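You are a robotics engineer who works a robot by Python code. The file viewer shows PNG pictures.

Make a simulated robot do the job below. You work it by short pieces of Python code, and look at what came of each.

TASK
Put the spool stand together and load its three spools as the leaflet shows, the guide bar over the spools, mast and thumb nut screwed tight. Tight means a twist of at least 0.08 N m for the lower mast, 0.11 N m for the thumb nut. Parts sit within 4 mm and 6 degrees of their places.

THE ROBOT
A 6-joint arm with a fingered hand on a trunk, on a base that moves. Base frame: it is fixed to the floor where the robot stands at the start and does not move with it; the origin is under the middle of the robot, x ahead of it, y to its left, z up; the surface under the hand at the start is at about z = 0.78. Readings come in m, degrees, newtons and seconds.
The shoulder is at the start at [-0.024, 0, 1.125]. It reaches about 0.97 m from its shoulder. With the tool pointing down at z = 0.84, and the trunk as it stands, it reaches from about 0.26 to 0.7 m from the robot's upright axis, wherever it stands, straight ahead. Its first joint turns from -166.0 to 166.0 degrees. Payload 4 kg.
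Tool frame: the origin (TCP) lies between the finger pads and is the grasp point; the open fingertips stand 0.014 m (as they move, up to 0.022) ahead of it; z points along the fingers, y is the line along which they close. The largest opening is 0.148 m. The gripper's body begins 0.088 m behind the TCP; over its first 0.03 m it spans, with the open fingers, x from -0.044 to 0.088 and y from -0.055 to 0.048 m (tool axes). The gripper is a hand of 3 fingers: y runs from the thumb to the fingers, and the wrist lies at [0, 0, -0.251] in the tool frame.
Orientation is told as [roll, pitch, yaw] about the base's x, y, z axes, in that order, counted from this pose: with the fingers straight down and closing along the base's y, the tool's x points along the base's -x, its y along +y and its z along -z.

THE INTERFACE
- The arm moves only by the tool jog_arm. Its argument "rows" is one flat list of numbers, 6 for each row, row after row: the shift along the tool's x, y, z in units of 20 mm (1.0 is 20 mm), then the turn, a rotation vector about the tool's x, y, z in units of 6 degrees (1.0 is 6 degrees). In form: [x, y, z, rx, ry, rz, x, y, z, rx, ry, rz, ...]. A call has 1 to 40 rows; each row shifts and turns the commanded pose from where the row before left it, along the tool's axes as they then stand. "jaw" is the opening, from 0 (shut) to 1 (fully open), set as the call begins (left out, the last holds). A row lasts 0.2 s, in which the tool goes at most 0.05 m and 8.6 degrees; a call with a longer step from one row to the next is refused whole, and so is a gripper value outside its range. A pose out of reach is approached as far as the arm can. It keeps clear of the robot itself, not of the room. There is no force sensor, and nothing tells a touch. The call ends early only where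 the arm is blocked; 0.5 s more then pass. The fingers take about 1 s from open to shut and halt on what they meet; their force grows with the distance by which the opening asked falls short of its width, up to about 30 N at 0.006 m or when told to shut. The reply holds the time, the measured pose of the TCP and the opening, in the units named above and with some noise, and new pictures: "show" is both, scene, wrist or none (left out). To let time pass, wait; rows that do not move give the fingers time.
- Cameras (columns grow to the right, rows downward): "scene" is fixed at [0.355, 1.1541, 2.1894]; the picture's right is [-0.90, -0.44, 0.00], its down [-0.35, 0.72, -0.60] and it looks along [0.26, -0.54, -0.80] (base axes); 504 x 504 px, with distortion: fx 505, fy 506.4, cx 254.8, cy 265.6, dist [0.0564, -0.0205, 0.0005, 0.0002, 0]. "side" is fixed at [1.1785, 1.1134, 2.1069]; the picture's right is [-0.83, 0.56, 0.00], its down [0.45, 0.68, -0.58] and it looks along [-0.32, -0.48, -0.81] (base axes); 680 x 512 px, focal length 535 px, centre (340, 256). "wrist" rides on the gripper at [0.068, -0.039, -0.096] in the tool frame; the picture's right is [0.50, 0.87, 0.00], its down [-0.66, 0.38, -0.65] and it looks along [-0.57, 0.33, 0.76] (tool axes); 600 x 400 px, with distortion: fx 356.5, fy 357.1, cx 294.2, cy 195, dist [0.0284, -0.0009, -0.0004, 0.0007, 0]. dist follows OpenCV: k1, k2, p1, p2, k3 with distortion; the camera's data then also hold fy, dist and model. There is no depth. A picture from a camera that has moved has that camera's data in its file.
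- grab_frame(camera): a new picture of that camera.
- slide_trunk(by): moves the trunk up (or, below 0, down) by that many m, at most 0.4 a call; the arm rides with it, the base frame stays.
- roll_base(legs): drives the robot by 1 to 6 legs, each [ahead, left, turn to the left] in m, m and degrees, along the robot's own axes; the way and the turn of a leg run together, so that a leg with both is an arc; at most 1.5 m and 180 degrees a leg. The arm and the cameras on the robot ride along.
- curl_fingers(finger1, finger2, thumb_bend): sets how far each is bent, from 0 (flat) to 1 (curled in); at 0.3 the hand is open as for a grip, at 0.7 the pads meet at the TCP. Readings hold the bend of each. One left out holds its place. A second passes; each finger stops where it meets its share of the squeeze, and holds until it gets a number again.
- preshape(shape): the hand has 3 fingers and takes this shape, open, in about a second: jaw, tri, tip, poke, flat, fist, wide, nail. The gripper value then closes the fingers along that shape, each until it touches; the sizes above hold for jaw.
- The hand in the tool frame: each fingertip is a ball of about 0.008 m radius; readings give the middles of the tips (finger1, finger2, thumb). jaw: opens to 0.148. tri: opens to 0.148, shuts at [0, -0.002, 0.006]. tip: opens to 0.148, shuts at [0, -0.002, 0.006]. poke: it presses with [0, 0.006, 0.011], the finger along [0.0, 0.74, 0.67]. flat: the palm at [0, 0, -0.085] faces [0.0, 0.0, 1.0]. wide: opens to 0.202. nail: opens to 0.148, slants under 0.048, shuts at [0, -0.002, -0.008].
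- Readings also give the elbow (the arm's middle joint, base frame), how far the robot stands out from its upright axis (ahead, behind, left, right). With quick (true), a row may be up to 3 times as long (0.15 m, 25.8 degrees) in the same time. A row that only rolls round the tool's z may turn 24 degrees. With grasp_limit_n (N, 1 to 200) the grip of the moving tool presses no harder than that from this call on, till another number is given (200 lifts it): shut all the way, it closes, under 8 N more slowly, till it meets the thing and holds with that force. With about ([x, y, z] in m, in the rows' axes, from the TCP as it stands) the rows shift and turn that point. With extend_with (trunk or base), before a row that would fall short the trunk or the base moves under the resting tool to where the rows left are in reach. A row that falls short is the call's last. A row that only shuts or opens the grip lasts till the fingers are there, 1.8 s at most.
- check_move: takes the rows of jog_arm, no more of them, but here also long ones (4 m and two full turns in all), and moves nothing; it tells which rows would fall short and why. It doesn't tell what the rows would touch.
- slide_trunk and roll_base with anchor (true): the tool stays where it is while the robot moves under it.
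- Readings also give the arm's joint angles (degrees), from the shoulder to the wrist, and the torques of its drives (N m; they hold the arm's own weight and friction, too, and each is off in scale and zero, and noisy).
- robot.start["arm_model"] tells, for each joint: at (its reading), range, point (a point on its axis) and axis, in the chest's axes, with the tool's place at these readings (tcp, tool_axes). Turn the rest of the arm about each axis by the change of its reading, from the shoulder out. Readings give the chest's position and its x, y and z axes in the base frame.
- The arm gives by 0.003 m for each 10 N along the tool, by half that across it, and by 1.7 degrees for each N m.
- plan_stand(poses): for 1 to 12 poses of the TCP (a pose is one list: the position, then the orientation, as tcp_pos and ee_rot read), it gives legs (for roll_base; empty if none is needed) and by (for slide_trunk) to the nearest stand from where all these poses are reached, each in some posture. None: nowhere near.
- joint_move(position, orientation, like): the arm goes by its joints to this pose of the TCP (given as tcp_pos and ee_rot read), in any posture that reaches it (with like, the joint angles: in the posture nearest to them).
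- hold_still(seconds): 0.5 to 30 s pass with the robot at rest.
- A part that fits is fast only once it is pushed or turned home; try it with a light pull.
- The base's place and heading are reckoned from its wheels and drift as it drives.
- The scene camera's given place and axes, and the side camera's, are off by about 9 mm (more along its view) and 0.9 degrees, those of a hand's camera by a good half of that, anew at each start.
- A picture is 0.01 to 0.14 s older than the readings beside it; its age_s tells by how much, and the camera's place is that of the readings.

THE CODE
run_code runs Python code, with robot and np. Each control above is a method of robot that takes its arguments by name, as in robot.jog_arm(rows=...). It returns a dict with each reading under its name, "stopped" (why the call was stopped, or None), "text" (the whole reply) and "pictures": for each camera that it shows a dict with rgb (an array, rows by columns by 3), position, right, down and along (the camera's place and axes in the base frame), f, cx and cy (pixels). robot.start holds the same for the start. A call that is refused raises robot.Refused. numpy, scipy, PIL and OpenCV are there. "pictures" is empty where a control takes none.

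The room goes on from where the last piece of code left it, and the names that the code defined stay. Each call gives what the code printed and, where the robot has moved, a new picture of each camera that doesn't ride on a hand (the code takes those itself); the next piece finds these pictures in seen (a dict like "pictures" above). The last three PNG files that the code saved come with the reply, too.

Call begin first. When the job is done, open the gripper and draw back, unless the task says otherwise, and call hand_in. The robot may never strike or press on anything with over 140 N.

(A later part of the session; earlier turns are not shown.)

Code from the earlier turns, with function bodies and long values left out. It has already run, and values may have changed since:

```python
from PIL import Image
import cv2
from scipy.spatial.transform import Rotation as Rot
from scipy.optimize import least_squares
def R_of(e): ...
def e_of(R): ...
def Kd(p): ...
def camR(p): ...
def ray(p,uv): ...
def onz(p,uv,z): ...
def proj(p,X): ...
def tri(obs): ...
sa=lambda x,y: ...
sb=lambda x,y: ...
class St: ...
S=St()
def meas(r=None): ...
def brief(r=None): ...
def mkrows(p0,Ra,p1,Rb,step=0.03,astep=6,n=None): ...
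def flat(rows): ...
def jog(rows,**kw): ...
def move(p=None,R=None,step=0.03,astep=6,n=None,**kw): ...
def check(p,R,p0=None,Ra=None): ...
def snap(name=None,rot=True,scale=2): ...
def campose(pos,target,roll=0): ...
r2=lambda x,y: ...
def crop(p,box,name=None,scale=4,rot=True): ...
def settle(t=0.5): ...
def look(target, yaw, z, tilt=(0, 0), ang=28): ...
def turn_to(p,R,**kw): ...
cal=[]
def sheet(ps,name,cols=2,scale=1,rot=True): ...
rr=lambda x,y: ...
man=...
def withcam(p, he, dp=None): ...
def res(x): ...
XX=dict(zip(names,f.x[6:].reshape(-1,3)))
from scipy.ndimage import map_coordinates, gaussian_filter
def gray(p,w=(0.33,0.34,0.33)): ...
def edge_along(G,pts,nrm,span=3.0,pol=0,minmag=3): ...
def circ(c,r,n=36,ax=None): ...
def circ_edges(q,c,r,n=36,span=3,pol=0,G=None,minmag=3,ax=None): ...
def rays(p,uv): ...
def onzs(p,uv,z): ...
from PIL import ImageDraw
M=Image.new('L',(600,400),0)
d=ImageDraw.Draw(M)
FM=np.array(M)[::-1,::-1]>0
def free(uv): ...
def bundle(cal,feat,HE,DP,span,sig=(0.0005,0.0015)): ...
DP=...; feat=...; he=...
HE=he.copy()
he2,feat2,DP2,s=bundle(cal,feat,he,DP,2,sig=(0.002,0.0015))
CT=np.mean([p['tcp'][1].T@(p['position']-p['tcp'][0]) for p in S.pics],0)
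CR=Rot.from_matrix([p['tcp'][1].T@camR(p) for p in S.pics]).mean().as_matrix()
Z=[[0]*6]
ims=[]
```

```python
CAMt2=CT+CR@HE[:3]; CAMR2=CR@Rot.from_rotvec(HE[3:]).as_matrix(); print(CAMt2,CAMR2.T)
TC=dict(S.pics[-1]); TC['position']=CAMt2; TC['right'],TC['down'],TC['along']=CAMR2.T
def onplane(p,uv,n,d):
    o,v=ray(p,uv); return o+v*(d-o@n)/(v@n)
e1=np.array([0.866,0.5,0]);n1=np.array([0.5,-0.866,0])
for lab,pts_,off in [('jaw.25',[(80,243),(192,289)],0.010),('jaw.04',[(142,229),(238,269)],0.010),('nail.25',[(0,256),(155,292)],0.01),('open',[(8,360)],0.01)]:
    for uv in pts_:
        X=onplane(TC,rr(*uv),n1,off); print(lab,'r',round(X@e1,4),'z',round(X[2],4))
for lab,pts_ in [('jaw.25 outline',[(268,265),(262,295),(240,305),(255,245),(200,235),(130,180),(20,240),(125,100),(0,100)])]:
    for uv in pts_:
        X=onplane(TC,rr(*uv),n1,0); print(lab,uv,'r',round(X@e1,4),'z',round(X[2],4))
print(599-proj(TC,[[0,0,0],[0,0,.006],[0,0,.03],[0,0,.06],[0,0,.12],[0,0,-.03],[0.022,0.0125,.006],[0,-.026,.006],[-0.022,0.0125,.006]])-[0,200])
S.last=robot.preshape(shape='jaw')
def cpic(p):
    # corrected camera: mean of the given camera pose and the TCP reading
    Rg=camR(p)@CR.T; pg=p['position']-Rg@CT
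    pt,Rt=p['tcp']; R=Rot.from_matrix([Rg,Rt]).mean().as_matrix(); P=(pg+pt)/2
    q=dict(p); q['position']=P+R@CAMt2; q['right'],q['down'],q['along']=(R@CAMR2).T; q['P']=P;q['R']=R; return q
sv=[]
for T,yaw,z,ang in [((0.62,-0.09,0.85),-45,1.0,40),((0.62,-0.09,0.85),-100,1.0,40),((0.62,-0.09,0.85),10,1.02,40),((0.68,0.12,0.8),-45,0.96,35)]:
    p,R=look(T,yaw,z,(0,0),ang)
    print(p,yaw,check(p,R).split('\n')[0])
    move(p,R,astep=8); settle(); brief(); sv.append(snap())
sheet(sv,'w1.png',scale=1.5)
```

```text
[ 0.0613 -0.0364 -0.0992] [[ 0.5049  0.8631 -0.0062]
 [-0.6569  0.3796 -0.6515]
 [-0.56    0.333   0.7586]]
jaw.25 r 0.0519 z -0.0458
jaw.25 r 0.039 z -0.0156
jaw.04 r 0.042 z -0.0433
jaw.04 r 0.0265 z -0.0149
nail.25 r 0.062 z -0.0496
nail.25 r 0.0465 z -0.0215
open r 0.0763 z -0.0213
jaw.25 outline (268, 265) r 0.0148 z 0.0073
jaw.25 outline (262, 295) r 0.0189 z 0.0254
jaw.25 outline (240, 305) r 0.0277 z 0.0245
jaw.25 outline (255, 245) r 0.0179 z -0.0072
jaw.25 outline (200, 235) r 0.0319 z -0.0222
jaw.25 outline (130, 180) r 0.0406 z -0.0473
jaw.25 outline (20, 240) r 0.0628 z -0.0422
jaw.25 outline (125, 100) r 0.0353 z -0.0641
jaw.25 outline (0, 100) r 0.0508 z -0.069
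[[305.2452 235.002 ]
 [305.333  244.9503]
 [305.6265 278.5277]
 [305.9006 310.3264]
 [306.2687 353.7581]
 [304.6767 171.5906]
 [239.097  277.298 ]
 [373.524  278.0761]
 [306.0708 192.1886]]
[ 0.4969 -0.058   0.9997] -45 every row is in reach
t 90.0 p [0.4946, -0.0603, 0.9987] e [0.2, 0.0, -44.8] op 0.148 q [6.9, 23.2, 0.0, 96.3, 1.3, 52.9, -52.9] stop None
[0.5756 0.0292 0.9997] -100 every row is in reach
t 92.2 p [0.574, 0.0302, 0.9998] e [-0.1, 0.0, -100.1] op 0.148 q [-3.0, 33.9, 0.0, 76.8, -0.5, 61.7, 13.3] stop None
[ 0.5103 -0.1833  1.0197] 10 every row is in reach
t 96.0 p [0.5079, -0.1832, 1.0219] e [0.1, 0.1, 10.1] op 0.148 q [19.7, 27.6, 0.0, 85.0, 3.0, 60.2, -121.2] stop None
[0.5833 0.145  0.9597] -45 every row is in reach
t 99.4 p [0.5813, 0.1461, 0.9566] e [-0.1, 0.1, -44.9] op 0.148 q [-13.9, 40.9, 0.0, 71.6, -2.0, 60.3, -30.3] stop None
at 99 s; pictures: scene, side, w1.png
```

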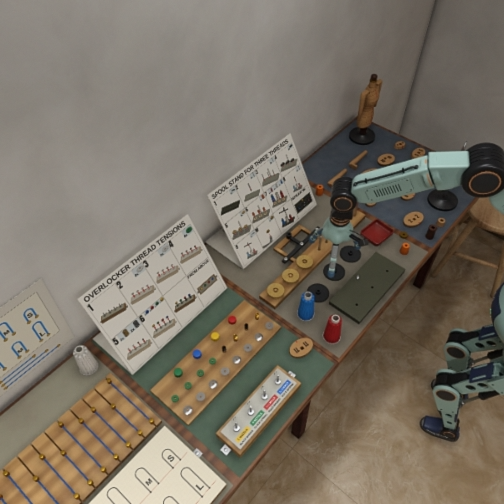

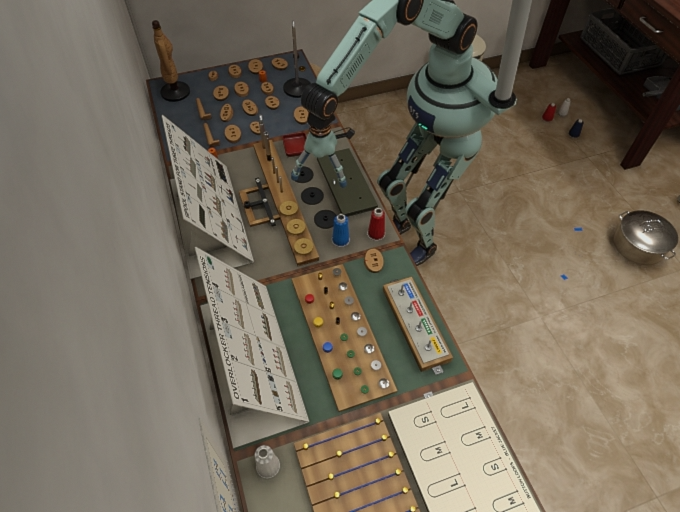

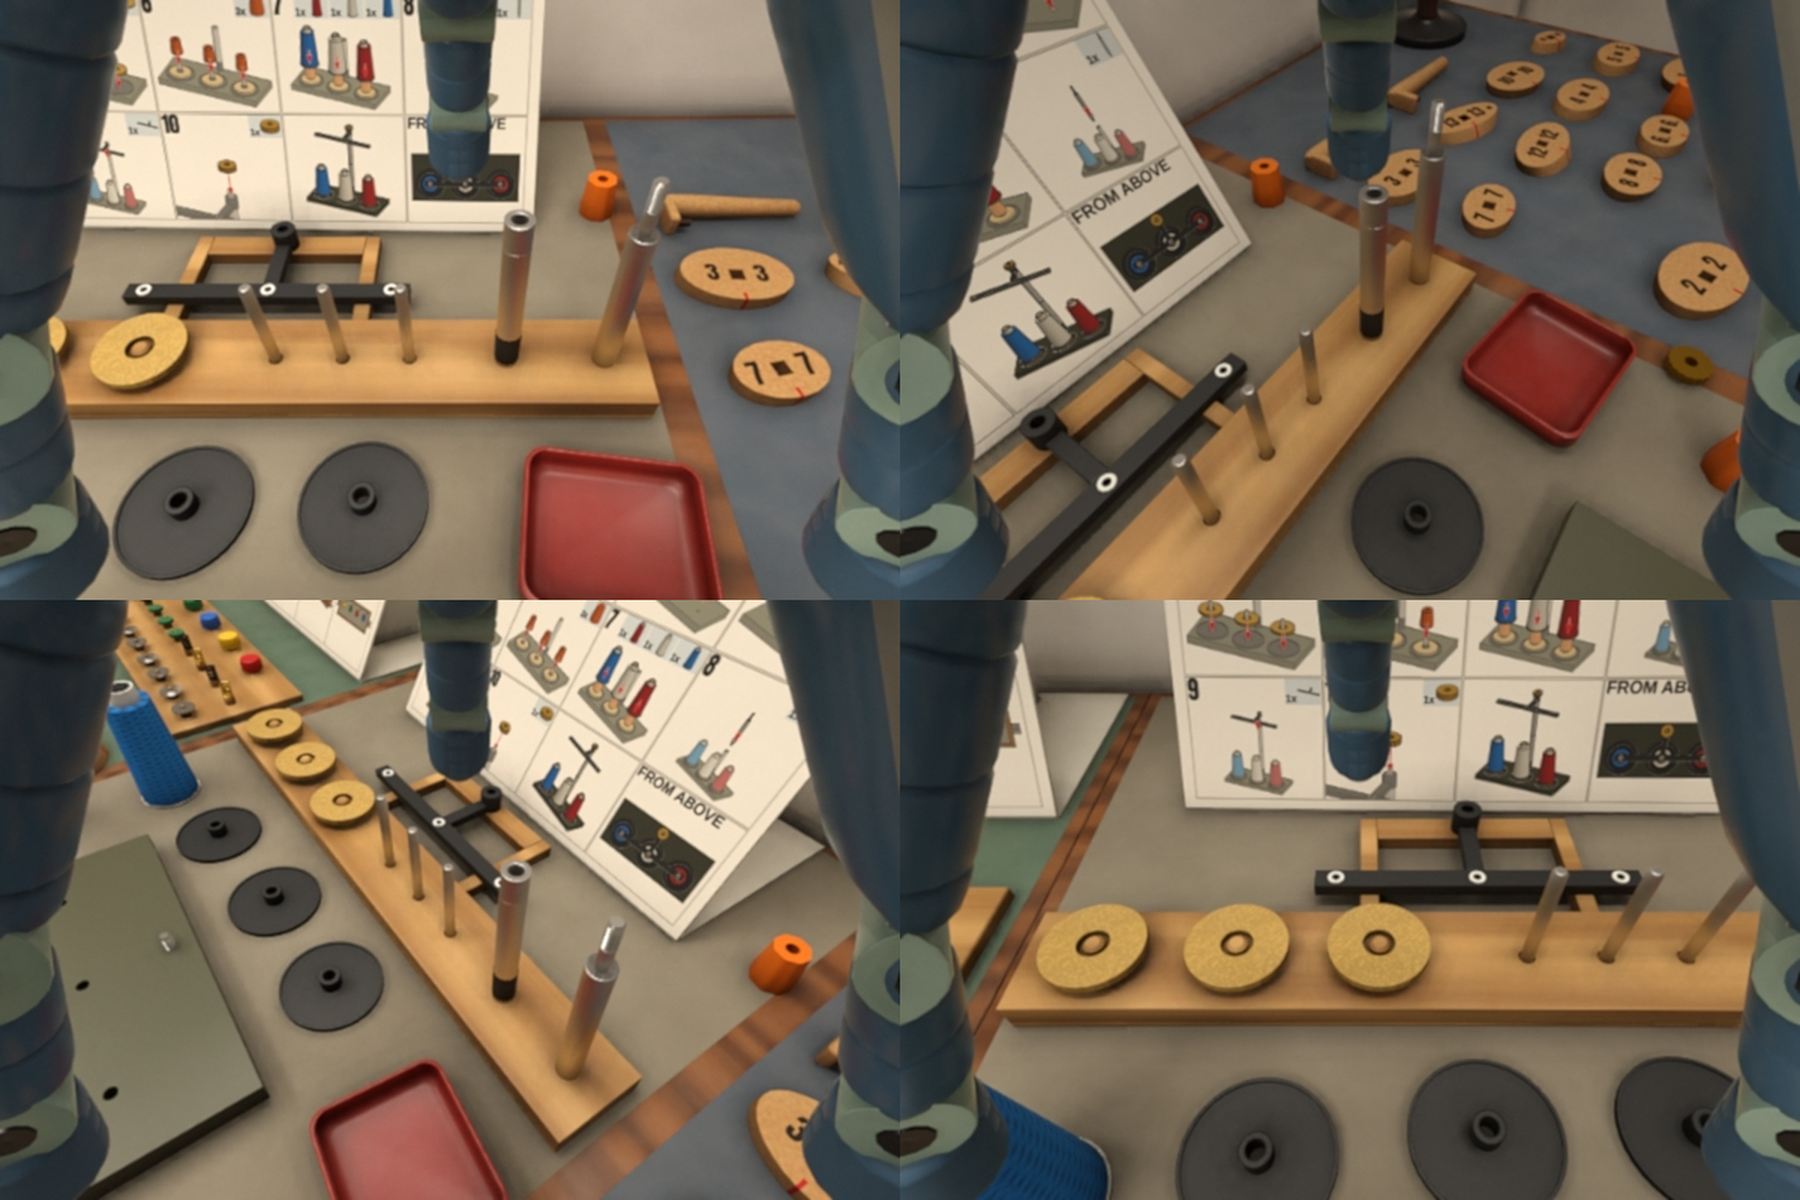

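```python
sq=[cpic(p) for p in sv]; cq=[cpic(p) for p in cal]
r15=lambda x,y:(599-((x%900)+0.5)/1.5+0.5,399-((y%600)+0.5)/1.5+0.5)
obs={'mB_top':{0:(519,219),1:(1374,192),2:(515,872)},'mA_top':{0:(661,183),1:(1437,104),2:(616,924)},'mA_sh':{0:(644,236),1:(1434,154),2:(602,970)},
'pR_top':{0:(402,289),1:(1305,332),2:(448,868)},'pM_top':{0:(323,289),1:(1248,390),2:(413,830),3:(1656,874)},'pL_top':{0:(244,289),1:(1180,460),2:(381,798),3:(1560,873)},
'pR_b':{0:(409,357),1:(1314,399),2:(450,932),3:(1686,956)},'pM_b':{0:(342,357),1:(1267,454),2:(418,896),3:(1607,956)},'pL_b':{0:(275,357),1:(1211,518),2:(389,863),3:(1528,956)},
'mB_b':{0:(506,355),1:(1372,329),2:(504,991)},'mA_b':{0:(604,357),1:(1419,276),2:(569,1068)},
'eyeL':{0:(143,289),2:(388,772),3:(1336,877)},'eyeM':{0:(267,289),1:(1106,482),2:(439,822),3:(1477,877)},'eyeR':{0:(391,289),1:(1223,370),3:(1621,877)},'hub':{0:(283,230),1:(1038,422),2:(491,793),3:(1467,810)},
'fR':{0:(139,347),2:(342,800),3:(1379,942)},'fM':{2:(305,760),3:(1236,943)},'fL':{2:(274,723),3:(1093,943)},'c2':{0:(604,178),1:(1265,165),2:(793,948)},
'rackc':{0:(660,404),1:(1476,265),2:(557,1144)},'lf_br':{0:(534,230),1:(1251,243),2:(678,939)}}
G={}
for k,o in obs.items():
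    X,e=tri([(sq[i],r15(*uv)) for i,uv in o.items()]); G[k]=X; print(k,X,e)
for k,o in {'nut':{5:(1020,146),6:(258,538),7:(678,642)},'c1':{5:(1037,171),6:(297,547),7:(746,619)},'c3':{5:(1052,17),6:(176,420)},'red':{1:(679,99),3:(740,532)},'blue':{1:(791,63),2:(405,479),3:(838,471)},'st':{i:man[i]['st'] for i in man}}.items():
    X,e=tri([(cq[i],rr(*uv)) for i,uv in o.items()]); G[k]=X; print(k,X,e)
sheet([crop(sv[0],(300,100,470,260),scale=5),crop(sv[2],(290,160,460,320),scale=5)],'w1.png')
```

```text
mB_top [ 0.6216 -0.1243  0.9203] [0.0005, 0.0005, 0.0002]
mA_top [ 0.6059 -0.1873  0.9412] [0.0006, 0.0002, 0.0006]
mA_sh [ 0.6048 -0.188   0.9084] [0.0004, 0.0005, 0.0007]
pR_top [ 0.6386 -0.0616  0.8681] [0.0008, 0.0002, 0.0007]
pM_top [ 0.6498 -0.0181  0.8693] [0.0011, 0.0007, 0.0009, 0.0009]
pL_top [0.6612 0.0255 0.8695] [0.0013, 0.0003, 0.0005, 0.0008]
pR_b [ 0.6379 -0.0613  0.8009] [0.0007, 0.0012, 0.0007, 0.0014]
pM_b [ 0.6491 -0.0177  0.8013] [0.0007, 0.0014, 0.0008, 0.0016]
pL_b [0.6604 0.0261 0.8019] [0.0005, 0.0014, 0.0006, 0.0015]
mB_b [ 0.6217 -0.1247  0.8024] [0.0006, 0.0005, 0.0009]
mA_b [ 0.6052 -0.1887  0.7994] [0.0004, 0.0003, 0.0007]
eyeL [0.7499 0.118  0.8021] [0.0014, 0.0008, 0.0007]
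eyeM [0.7269 0.0292 0.8014] [0.0014, 0.0008, 0.0008, 0.0013]
eyeR [ 0.7015 -0.0596  0.8029] [0.0009, 0.0012, 0.0011]
hub [0.7841 0.0137 0.808 ] [0.0013, 0.0008, 0.0005, 0.0012]
fR [0.6832 0.1081 0.8132] [0.0014, 0.0008, 0.0011]
fM [0.7045 0.1858 0.8112] [0.0012, 0.0012]
fL [0.7257 0.2636 0.8117] [0.0006, 0.0006]
c2 [ 0.7716 -0.2611  0.8147] [0.0007, 0.0009, 0.0015]
rackc [ 0.5633 -0.2081  0.8026] [0.0029, 0.0037, 0.0011]
lf_br [ 0.7567 -0.1943  0.7829] [0.0007, 0.0012, 0.0016]
nut [ 0.4089 -0.185   0.787 ] [0.0008, 0.0006, 0.0008]
c1 [ 0.3864 -0.1116  0.8147] [0.0002, 0.0003, 0.0002]
c3 [ 0.4107 -0.5239  0.8208] [0.0015, 0.0015]
red [0.5016 0.3306 0.8867] [0.0012, 0.0012]
blue [0.6102 0.2934 0.8844] [0.0005, 0.0004, 0.0007]
st [0.4969 0.0872 0.8114] [0.0005, 0.0016, 0.0007, 0.0012, 0.0005, 0.0009, 0.0007, 0.0013]
at 99 s; pictures: w1.png
```

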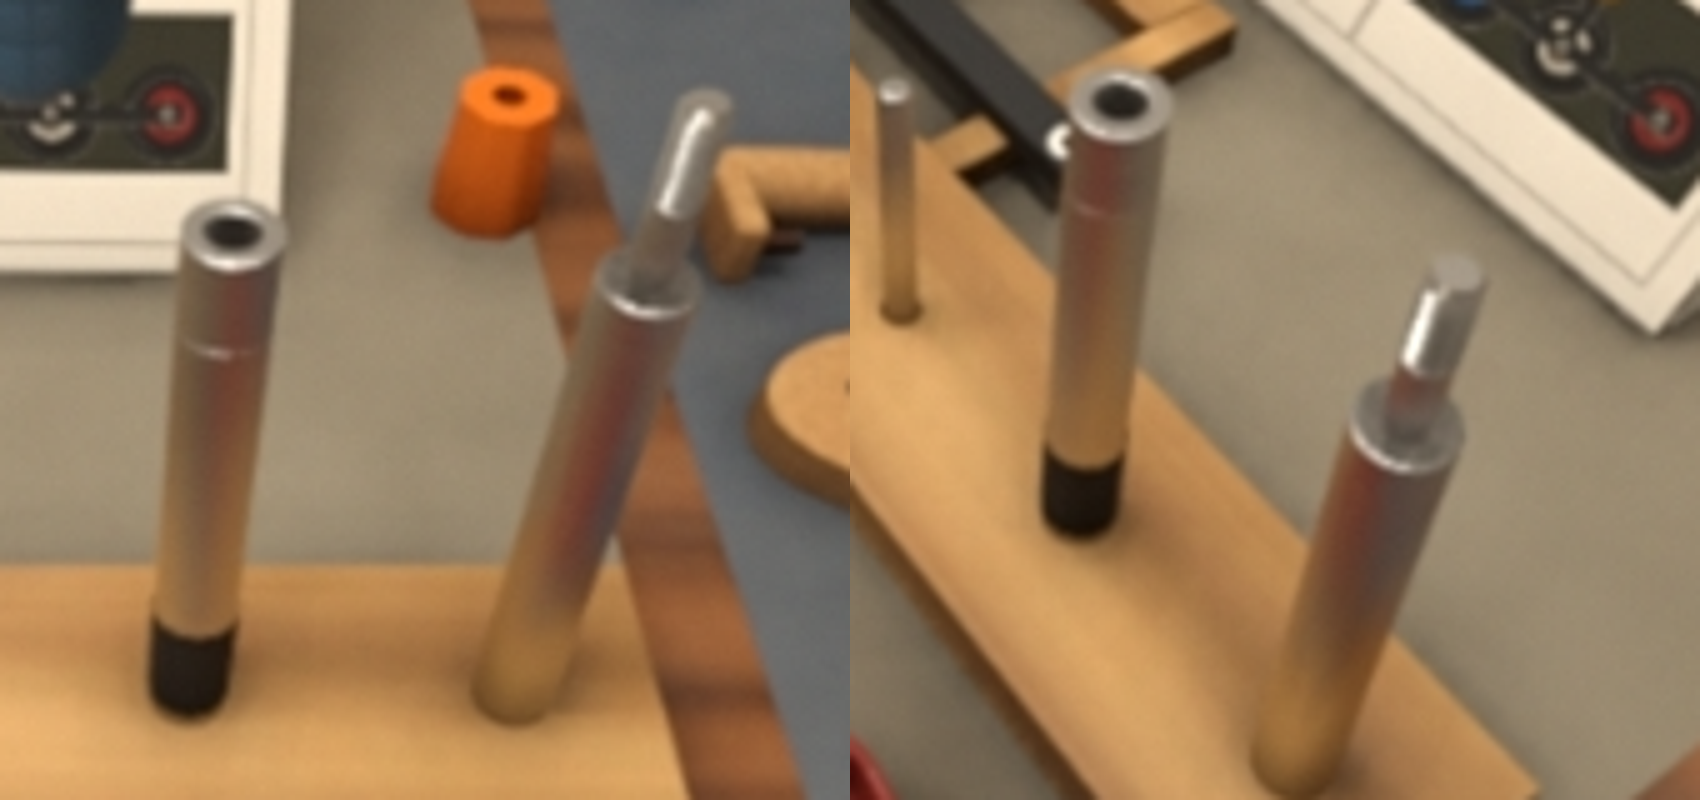

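```python
def shot(n=1):
    p=snap()
    if n>1:
        acc=p['rgb'].astype(float)
        for i in range(n-1): acc+=robot.grab_frame(camera='wrist')['pictures']['wrist']['rgb']
        p['rgb']=np.round(acc/n).astype(np.uint8)
    p['r']=S.last
    return cpic(p)
S.off=np.array([-0.0015,-0.0005,0.0])   # measured minus tracked command
def go(p=None,yaw=None,R=None,**kw):
    if R is None and yaw is not None: R=R_of((0,0,yaw))
    return move(None if p is None else np.array(p,float)-S.off,R,**kw)
def fine(p,yaw=None,R=None,tol=0.0005,it=3,verbose=True,**kw):
    p=np.array(p,float); go(p,yaw,R,**kw)
    for i in range(it):
        settle(); q=shot(); e=q['P']-p
        if verbose: print(' err mm',(e*1000).round(1),'rot',Rot.from_matrix(q['R']@S.R.T).as_rotvec(degrees=True).round(2))
        if np.abs(e).max()<tol or i==it-1: break
        S.off=S.off+e*0.8; go(p)
    return q
def draw(q,curves,center,half=60,scale=6,name=None,rot=True,gain=1.0):
    c=proj(q,center)[0] if len(center)==3 else np.array(center,float)
    hx,hy=(half,half) if np.ndim(half)==0 else half
    x0,y0=int(round(c[0]))-hx,int(round(c[1]))-hy
    rgb=q['rgb'] if gain==1 else (255*(q['rgb']/255.)**(1/gain)).astype(np.uint8)
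    I=Image.fromarray(rgb).crop((x0,y0,x0+2*hx,y0+2*hy)).resize((2*hx*scale,2*hy*scale),Image.BICUBIC); d=ImageDraw.Draw(I)
    cols=['#00ff00','#ff00ff','#00ffff','#ffff00','#ff4040']
    for k,cv in enumerate(curves):
        cv=np.atleast_2d(cv); uv=proj(q,cv) if cv.shape[1]==3 else cv
        for u in (uv-[x0,y0]+0.5)*scale: d.ellipse([u[0]-1,u[1]-1,u[0]+1,u[1]+1],fill=cols[k%5])
    if rot: I=I.rotate(180)
    if name: I.save(name)
    return I
def fitcirc(qs,c,r,pol=0,spans=(4,2.5,2),n=24,fixz=False,fixr=False,sel=None,Gf=gray,minmag=3,verbose=True):
    x=np.r_[c,r].astype(float)
    for sp in spans:
        obs=[]
        for q in qs:
            e,nr,ok=circ_edges(q,x[:3],x[3],n,sp,pol,Gf(q),minmag)
            if sel is not None: ok&=sel(q,circ(x[:3],x[3],n),x)
            obs.append((q,e,nr,ok))
        def res(y):
            o=[np.sum((proj(q,circ(y[:3],y[3],n))-e)*nr,1)[ok] for q,e,nr,ok in obs]
            o.append([(y[2]-c[2])*(1e6 if fixz else 1),(y[3]-r)*(1e6 if fixr else 1)]); return np.concatenate(o)
        f=least_squares(res,x,x_scale=0.001,loss='soft_l1',f_scale=0.4); x=f.x
    if verbose: print('  circle',x.round(4),'rms px',round(f.fun.std(),2),'n',len(f.fun)-2)
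    return x
mB=np.array([0.6216,-0.1245,0.920])
go((0.58,0.05,1.0)); go((mB[0],mB[1],1.0),-75,jaw=0.3)
q1=fine((mB[0],mB[1],0.96),-75)
x=fitcirc([q1],mB,0.0045,pol=1,fixz=True)
xa=fitcirc(sq[:3],mB,0.0045,pol=1)
xb=fitcirc(sq[:3]+[q1],mB,0.0045,pol=1)
draw(q1,[circ(mB,0.008),circ(x[:3],x[3]),circ(mB-[0,0,0.12],0.008)],mB,(130,100),4,'w.png'); brief()
```

```text
err mm [ 1.3  0.1 -1.5] rot [-0.38  0.09  0.08]
 err mm [ 0.5 -0.9  0.3] rot [-0.39  0.12  0.09]
 err mm [ 0.6 -0.9  0.2] rot [-0.39  0.12  0.09]
  circle [ 0.6225 -0.1247  0.92    0.0056] rms px 0.75 n 22
  circle [ 0.6219 -0.124   0.9199  0.0041] rms px 0.59 n 72
  circle [ 0.6216 -0.1239  0.9199  0.0043] rms px 0.74 n 88
t 105.3 p [0.6222, -0.1258, 0.9609] e [-0.2, -0.4, -74.9] op 0.0436 q [11.1, 46.7, 0.0, 59.3, 1.2, 66.6, -26.6] stop None
at 105 s; pictures: scene, side, w.png
```

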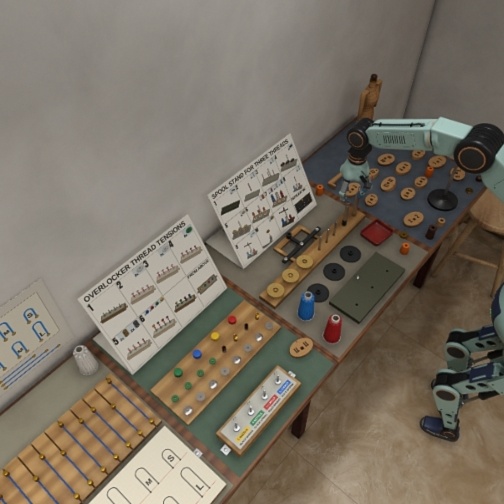

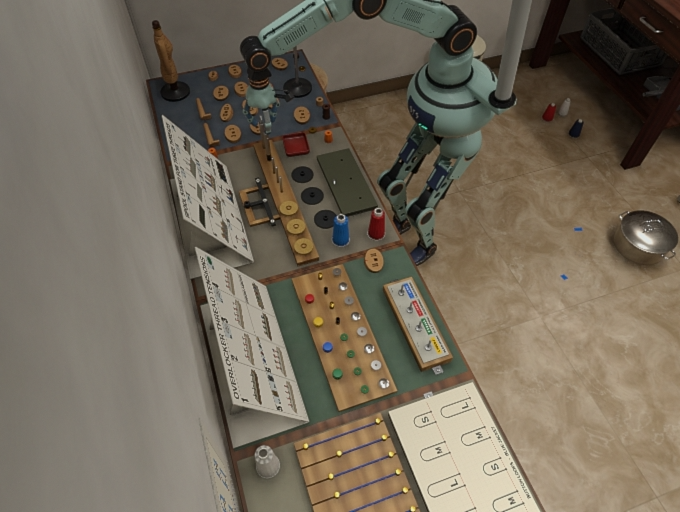

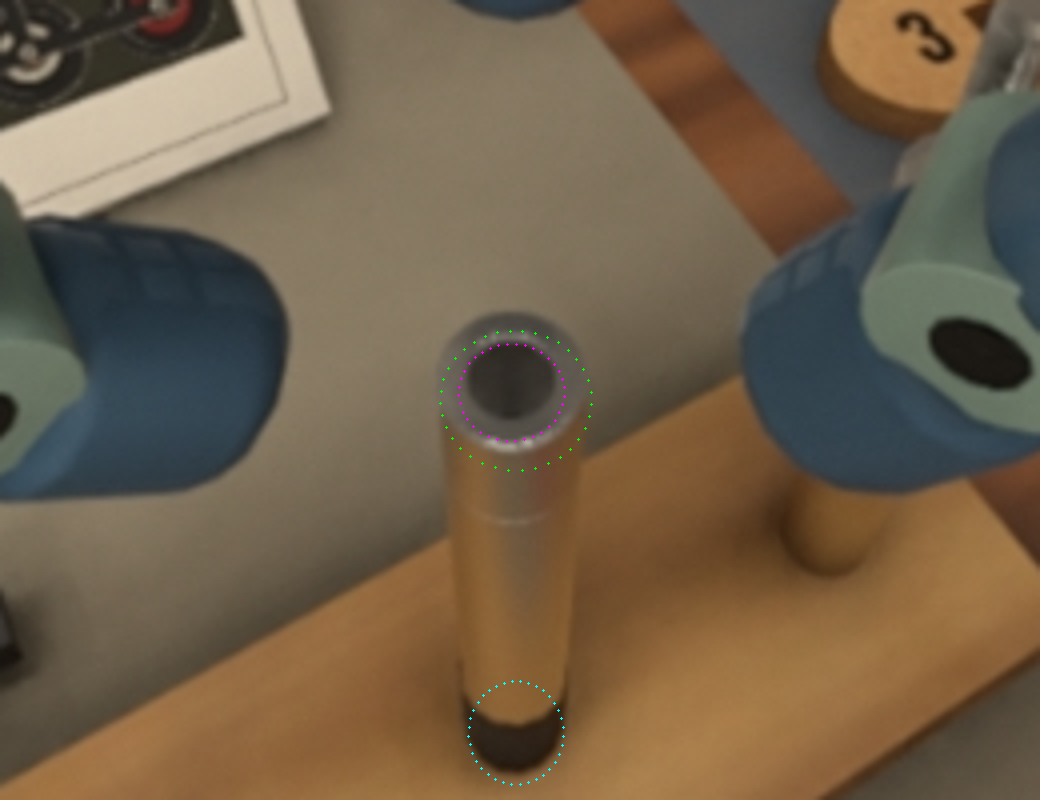

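```python
ring=[q1]
for yaw in [-15,45,-135,-195,-245]:
    if yaw==-135: go(yaw=-45,astep=8)
    go((mB[0],mB[1],0.96),yaw,astep=8); settle(); brief(); ring.append(shot())
sheet([draw(q,[circ(mB,0.0075),circ(mB,0.0045),circ(mB-[0,0,0.12],0.0075)],(294,60),(40,70),5) for q in ring],'w.png',cols=3)
go(yaw=-160,astep=8);go(yaw=-75,astep=8)
```

```text
t 107.8 p [0.6206, -0.1241, 0.9614] e [-0.1, -0.1, -15.0] op 0.0436 q [11.1, 46.4, 0.0, 59.8, 1.5, 66.3, -86.6] stop None
t 110.3 p [0.6212, -0.1238, 0.9595] e [-0.1, 0.0, 45.0] op 0.0436 q [11.1, 46.7, 0.0, 59.3, 1.6, 66.6, -146.6] stop None
t 116.5 p [0.6216, -0.1249, 0.9596] e [0.1, -0.1, -134.8] op 0.0436 q [11.1, 46.5, 0.0, 59.7, 1.4, 66.3, 33.2] stop None
t 119.0 p [0.621, -0.1222, 0.9588] e [0.1, -0.2, 165.0] op 0.0436 q [11.0, 46.8, 0.0, 59.2, 1.5, 66.8, 93.4] stop None
t 121.3 p [0.6213, -0.1247, 0.961] e [0.0, 0.1, 115.1] op 0.0436 q [11.2, 46.6, 0.0, 59.5, 1.4, 66.5, 143.3] stop None
at 126 s; pictures: scene, side, w.png
```

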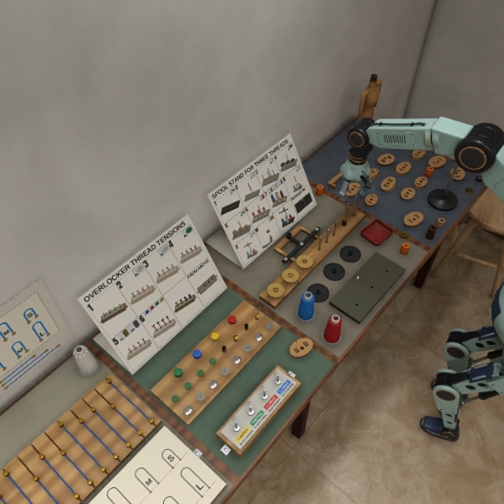

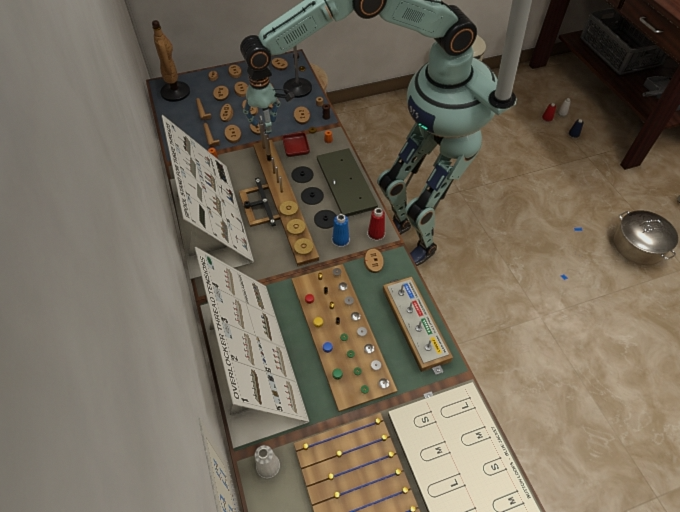

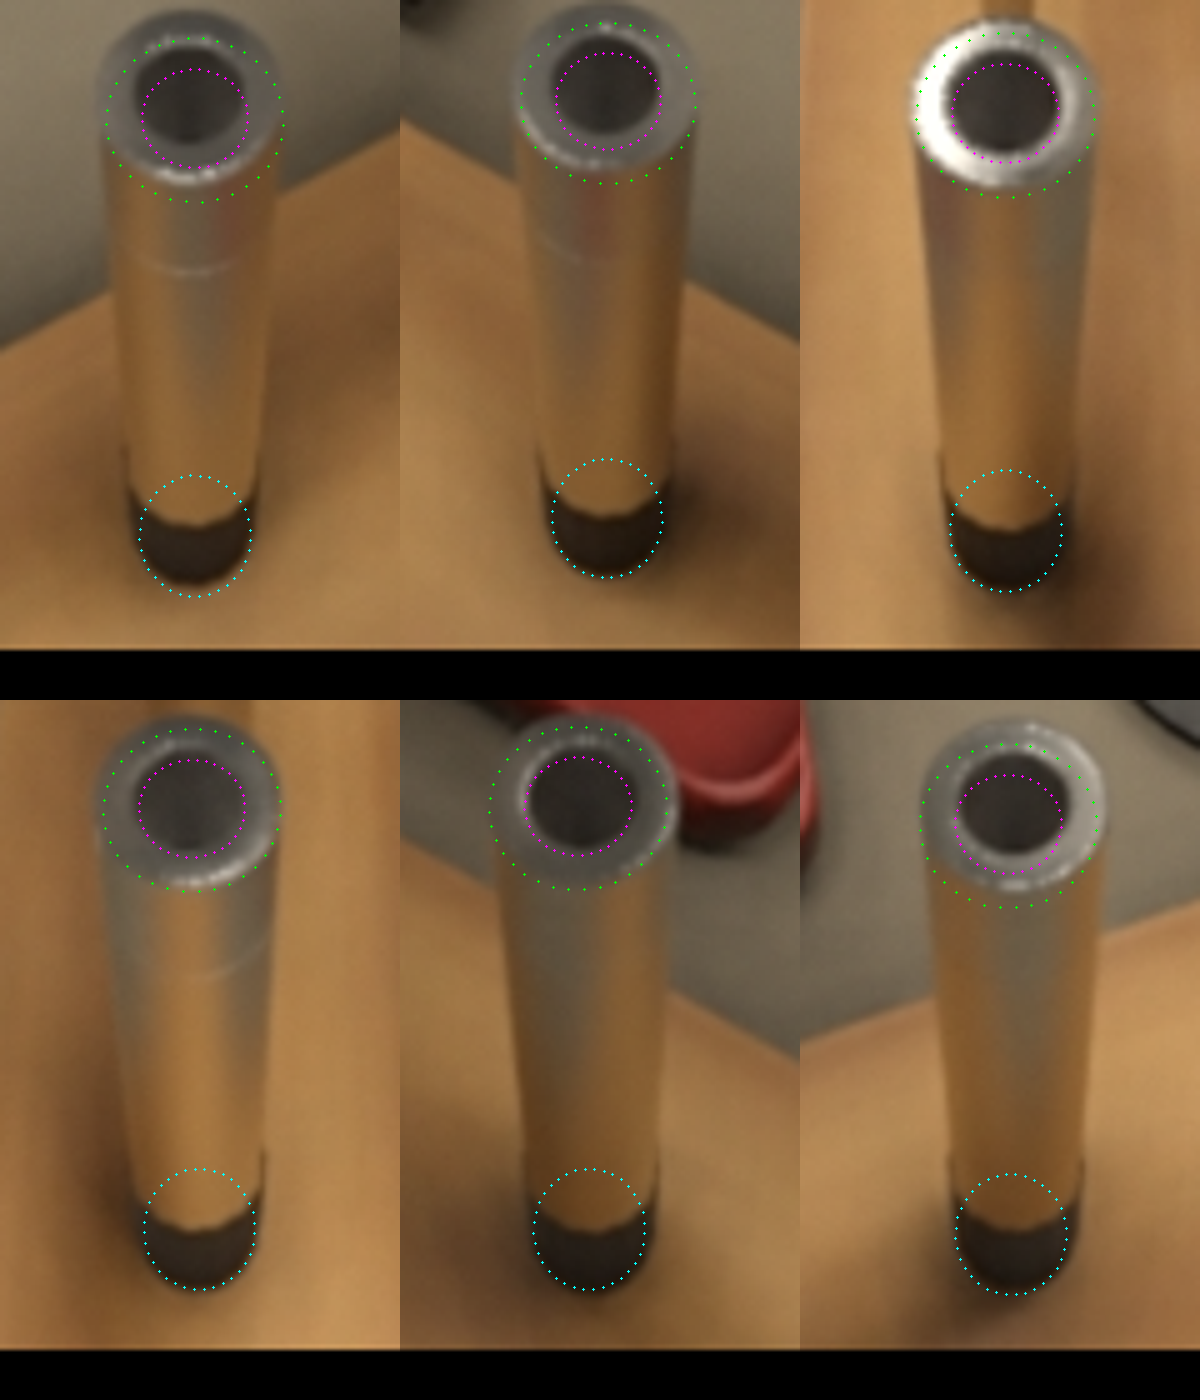

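```python
from scipy.ndimage import binary_dilation, binary_opening, binary_closing
def fmask(p):
    a=cv2.GaussianBlur(p['rgb'],(5,5),0).astype(float); return (a[...,2]>a[...,0]+3)|((a[...,1]>a[...,0]+6)&(a[...,1]<170))
m03=np.mean([fmask(q) for q in ring],0)>0.8
m03=binary_dilation(binary_closing(np.pad(m03,30,mode='edge'),iterations=22)[30:-30,30:-30],iterations=5)
for q in ring: q['mask']=m03
allq=[cpic(p) for p in cal+sv+[S.pics[5]]]
for q in allq: q['mask']=FM
allq+=ring
def qcam(q,he,dp=None):
    P,R=q['P'],q['R']
    if dp is not None: P=P+dp[:3]; R=Rot.from_rotvec(dp[3:]).as_matrix()@R
    o=dict(q); o['position']=P+R@(CT+CR@he[:3]); o['right'],o['down'],o['along']=(R@CR@Rot.from_rotvec(he[3:]).as_matrix()).T; o['P']=P;o['R']=R; return o
F={n:[feat[n][0].copy(),feat[n][1],1] for n in feat}
F['mB']=[np.array([0.6218,-0.1242,0.9215]),0.0044,1]
for n in('eyeL','eyeM','eyeR'): F[n]=[G[n].copy(),0.0056,-1]
F['c1']=[G['c1'].copy(),0.004,1];F['c2']=[G['c2'].copy(),0.004,1]
def bundle2(qs,F,he,DP,span,sig=(0.0004,0.0013),fixhe=False):
    fn=list(F);obs=[]
    for i,p in enumerate(qs):
        q=qcam(p,he,DP[i]);Gq=gray(q)
        for k,n in enumerate(fn):
            c,r,pol=F[n]
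            if (c-q['position'])@q['along']<0.05 or np.linalg.norm(c-q['position'])>0.5: continue
            N=16 if r<0.01 else 32
            e,nr,ok=circ_edges(q,c,r,N,span if r>0.01 else min(span,2.5),pol=pol,G=Gq)
            u=np.clip(np.round(e).astype(int),0,[599,399]); ok&=~p['mask'][u[:,1],u[:,0]]
            if ok.sum()>N*0.7: obs.append((i,k,N,e,nr,ok))
    nf=len(fn)
    def res(x):
        h=he if fixhe else x[:6];FF=x[6:6+4*nf].reshape(-1,4);D=x[6+4*nf:].reshape(-1,6);o=[]
        Q=[qcam(p,h,D[i]) for i,p in enumerate(qs)]
        for i,k,N,e,nr,ok in obs: o.append(np.sum((proj(Q[i],circ(FF[k,:3],FF[k,3],N))-e)*nr,1)[ok]/0.8)
        o.append((D/np.r_[[sig[0]]*3,[sig[1]]*3]).ravel()); return np.concatenate(o)
    x0=np.r_[he,np.concatenate([np.r_[F[n][0],F[n][1]] for n in fn]),np.ravel(DP)]
    f=least_squares(res,x0,x_scale=0.001,loss='soft_l1',max_nfev=8); x=f.x
    FF=x[6:6+4*nf].reshape(-1,4)
    cov=np.linalg.pinv(f.jac.T@f.jac); print('sd',np.sqrt(np.diag(cov)[:6])*[1000,1000,1000,57,57,57],len(obs))
    return x[:6],{n:[FF[k,:3],FF[k,3],F[n][2]] for k,n in enumerate(fn)},x[6+4*nf:].reshape(-1,6),f.fun[:-6*len(qs)].std()*0.8
DPa=np.zeros((len(allq),6));he=HE.copy()
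for span in(4,2.5,2):
    he,F,DPa,s=bundle2(allq,F,he,DPa,span); print(s,he[:3],np.degrees(he[3:]))
for n in F: print(n,F[n][0],round(F[n][1],4))
print(np.c_[DPa[:,:3]*1000,np.degrees(DPa[:,3:])].round(2))
```

```text
sd [0.236  0.9139 1.0776 0.0436 0.0508 0.0583] 99
0.36794398785746474 [-0.0011  0.005   0.0048] [-0.0937  0.4932 -0.0087]
sd [0.2484 0.9252 1.0967 0.0433 0.0525 0.0598] 98
0.32156055210299345 [-0.0012  0.0051  0.0046] [-0.1021  0.5217 -0.0401]
sd [0.2481 0.9255 1.0976 0.0433 0.0525 0.0597] 98
0.3122152444715119 [-0.0012  0.0051  0.0046] [-0.1057  0.5263 -0.0391]
hL [0.4638 0.1915 0.8003] 0.004
hM [0.4396 0.1027 0.8002] 0.0041
hR [0.4154 0.0138 0.8002] 0.004
dL [0.5984 0.1911 0.7824] 0.0388
dM [0.5805 0.083  0.7828] 0.0386
dR [ 0.5564 -0.0172  0.7829] 0.0385
mB [ 0.6216 -0.1243  0.9207] 0.0046
eyeL [0.75   0.1181 0.8022] 0.0056
eyeM [0.7264 0.029  0.8025] 0.0056
eyeR [ 0.7028 -0.06    0.8024] 0.0055
c1 [ 0.3877 -0.1114  0.8165] 0.0041
c2 [ 0.7716 -0.2597  0.8166] 0.0041
[[ 0.28  0.51  0.15  0.02 -0.01  0.06]
 [ 0.3  -0.95 -0.24 -0.03  0.04 -0.05]
 [-0.3   0.25  0.22  0.02  0.05 -0.01]
 [-0.31 -0.4   0.03 -0.04  0.05 -0.02]
 [ 0.05 -0.28 -0.06 -0.02  0.04 -0.01]
 [ 0.05  0.32  0.3  -0.01 -0.03  0.03]
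 [-0.08 -0.04 -0.49  0.05  0.02  0.01]
 [-0.35  0.7   0.27  0.04  0.05 -0.05]
 [ 0.69 -0.49  0.89 -0.08 -0.02 -0.02]
 [-0.06 -0.15  0.67 -0.03 -0.01 -0.03]
 [ 0.13  0.13 -0.23 -0.05 -0.03 -0.01]
 [-0.09  0.15 -0.2   0.03  0.04  0.01]
 [ 0.5   0.25 -0.13 -0.01 -0.02  0.08]
 [-0.94  0.66 -0.23  0.01 -0.01 -0.01]
 [-0.31 -0.03 -0.23 -0.02 -0.01 -0.03]
 [ 0.08  0.1   0.04  0.03  0.04  0.02]
 [-0.16  0.01  0.01  0.    0.    0.  ]
 [ 0.07 -0.42  0.06 -0.04 -0.01  0.03]
 [ 0.3  -0.83 -0.19 -0.02  0.03  0.08]]
at 126 s; pictures: none, as the robot has not moved
```

```python
HE=he.copy(); CAMt2=CT+CR@HE[:3]; CAMR2=CR@Rot.from_rotvec(HE[3:]).as_matrix(); print(CAMt2)
TC['position']=CAMt2; TC['right'],TC['down'],TC['along']=CAMR2.T
def tcam(q):
    o=dict(q); o['position']=CAMt2; o['right'],o['down'],o['along']=CAMR2.T; return o
def tipc(r=None):
    T=np.array((r or S.last)['fingertips']); A=2*(T[1:,:2]-T[0,:2]); b=(T[1:,:2]**2).sum(1)-(T[0,:2]**2).sum(); c=np.linalg.solve(A,b)
    return c.round(4),round(float(np.linalg.norm(T[0,:2]-c))-0.008,4),T[:,2]
mB=F['mB'][0].copy()
q=fine((mB[0],mB[1],0.885),-75,step=0.015); a=q
jog(Z*3,jaw=0.17); b=shot()
jog(Z*5,jaw=0,grasp_limit_n=12); settle(); c=shot(); brief(); print(S.last['fingertips'],tipc(),S.last['joint torques'])
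sheet([draw(q,[circ(mB,0.008),circ(mB-[0,0,0.12],0.008)],(294,140),(100,140),3) for q in (a,b,c)],'w.png',cols=3)
```

```text
[ 0.0615 -0.0369 -0.0973]
 err mm [-0.8 -0.6  0.7] rot [ 0.   -0.12  0.01]
 err mm [ 0.5 -0.1  0.9] rot [-0.01 -0.11 -0.01]
 err mm [ 0.1  1.  -0.4] rot [-0.02 -0.08 -0.03]
t 133.7 p [0.6214, -0.1226, 0.8844] e [0.1, 0.0, -75.0] op 0.0124 q [10.9, 52.3, 0.0, 61.4, 1.7, 58.8, -26.7] stop None
[[0.0113, 0.0061, 0.0058], [-0.012, 0.0067, 0.0057], [0.0, -0.0141, 0.0053]] (array([-0.0005, -0.0005]), 0.0056, array([0.0058, 0.0057, 0.0053])) [0.91, -27.53, 0.36, -7.2, 0.0, 0.02, -0.01]
at 134 s; pictures: scene, side, w.png
```

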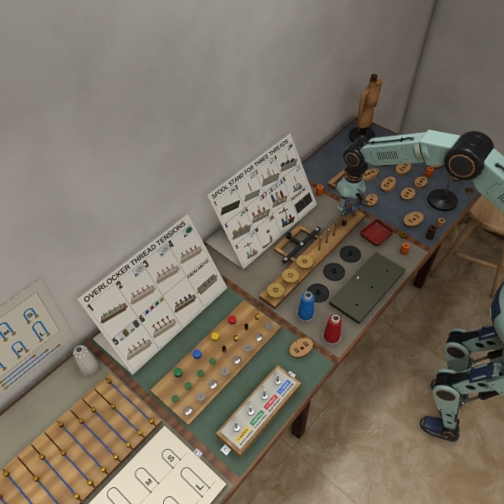

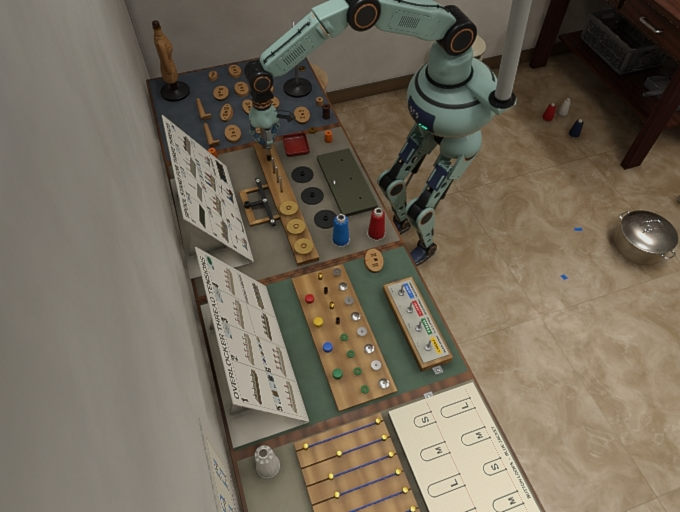

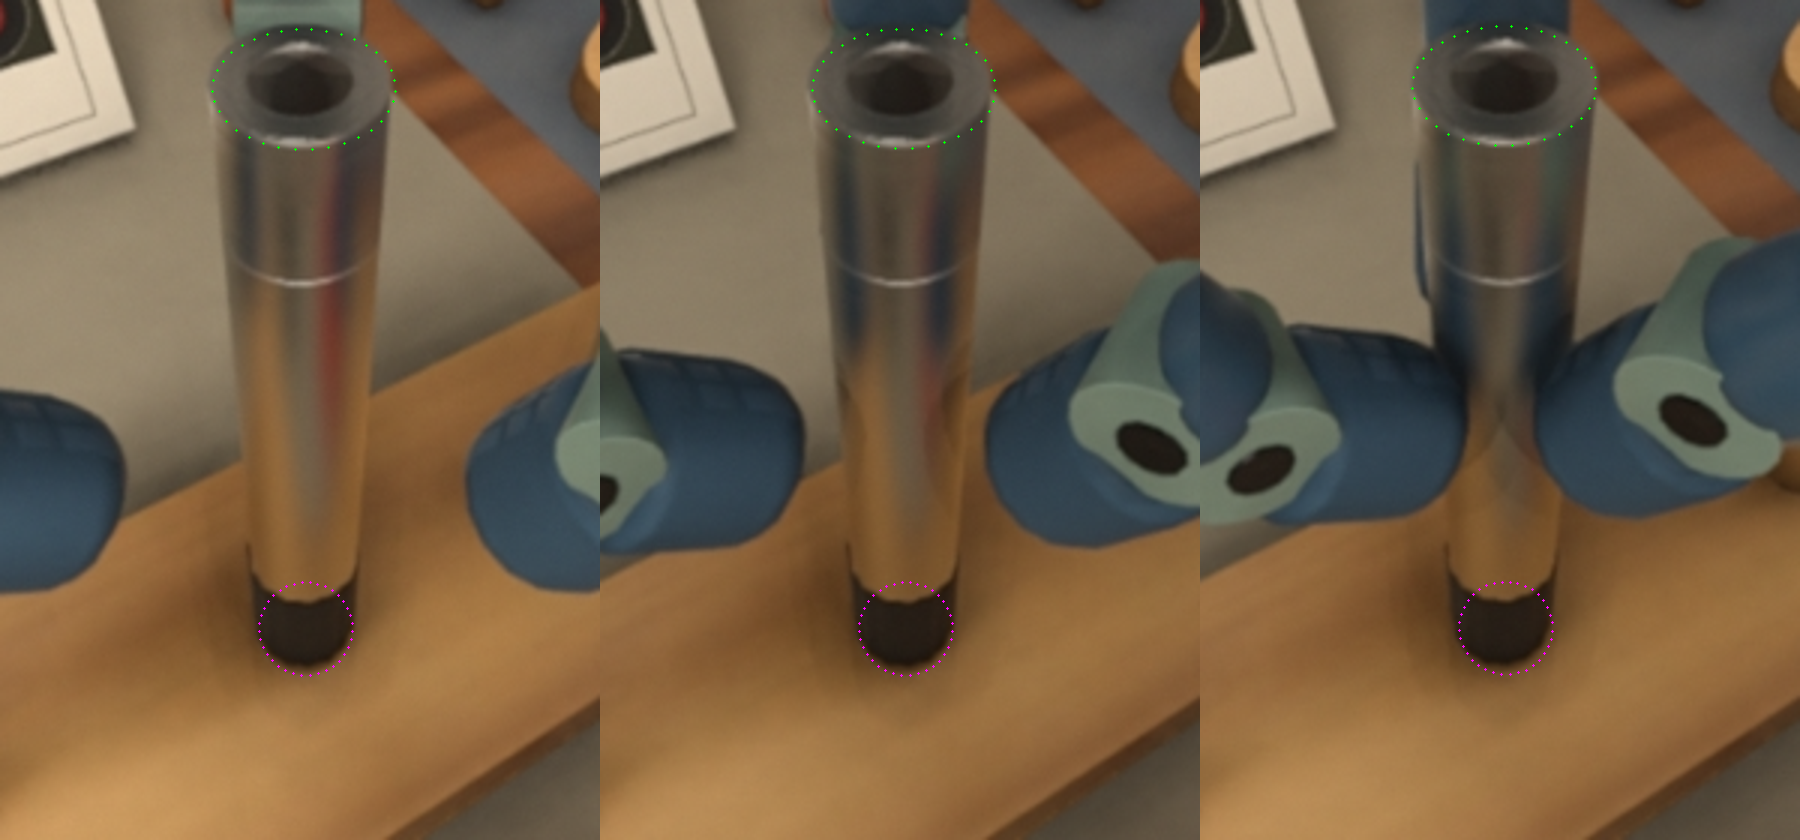

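```python
g0=c
go((mB[0],mB[1],0.89),step=0.003); go((mB[0],mB[1],0.915),step=0.005); settle(); d=shot()
go((mB[0],mB[1],0.96),step=0.015); settle(); e=shot(); brief(); print(tipc(),S.last['joint torques'])
top_t=g0['R'].T@(mB-g0['P']); bot_t=g0['R'].T@(mB-[0,0,0.12]-g0['P']); print(top_t,bot_t)
sheet([draw(tcam(q),[circ(top_t,0.008),circ(bot_t,0.008)],(294,140),(100,140),3) for q in (c,d,e)],'w.png',cols=3)
```

```text
t 137.9 p [0.6218, -0.1214, 0.9586] e [0.1, 0.0, -75.0] op 0.0117 q [11.0, 46.7, 0.0, 59.5, 1.6, 66.4, -26.5] stop None
(array([-0.0008,  0.0006]), 0.0047, array([0.005 , 0.0057, 0.0057])) [0.95, -26.8, 0.2, -7.48, 0.04, -0.01, -0.01]
[-0.001  -0.0004 -0.0365] [-0.0009 -0.0005  0.0835]
at 138 s; pictures: scene, side, w.png
```

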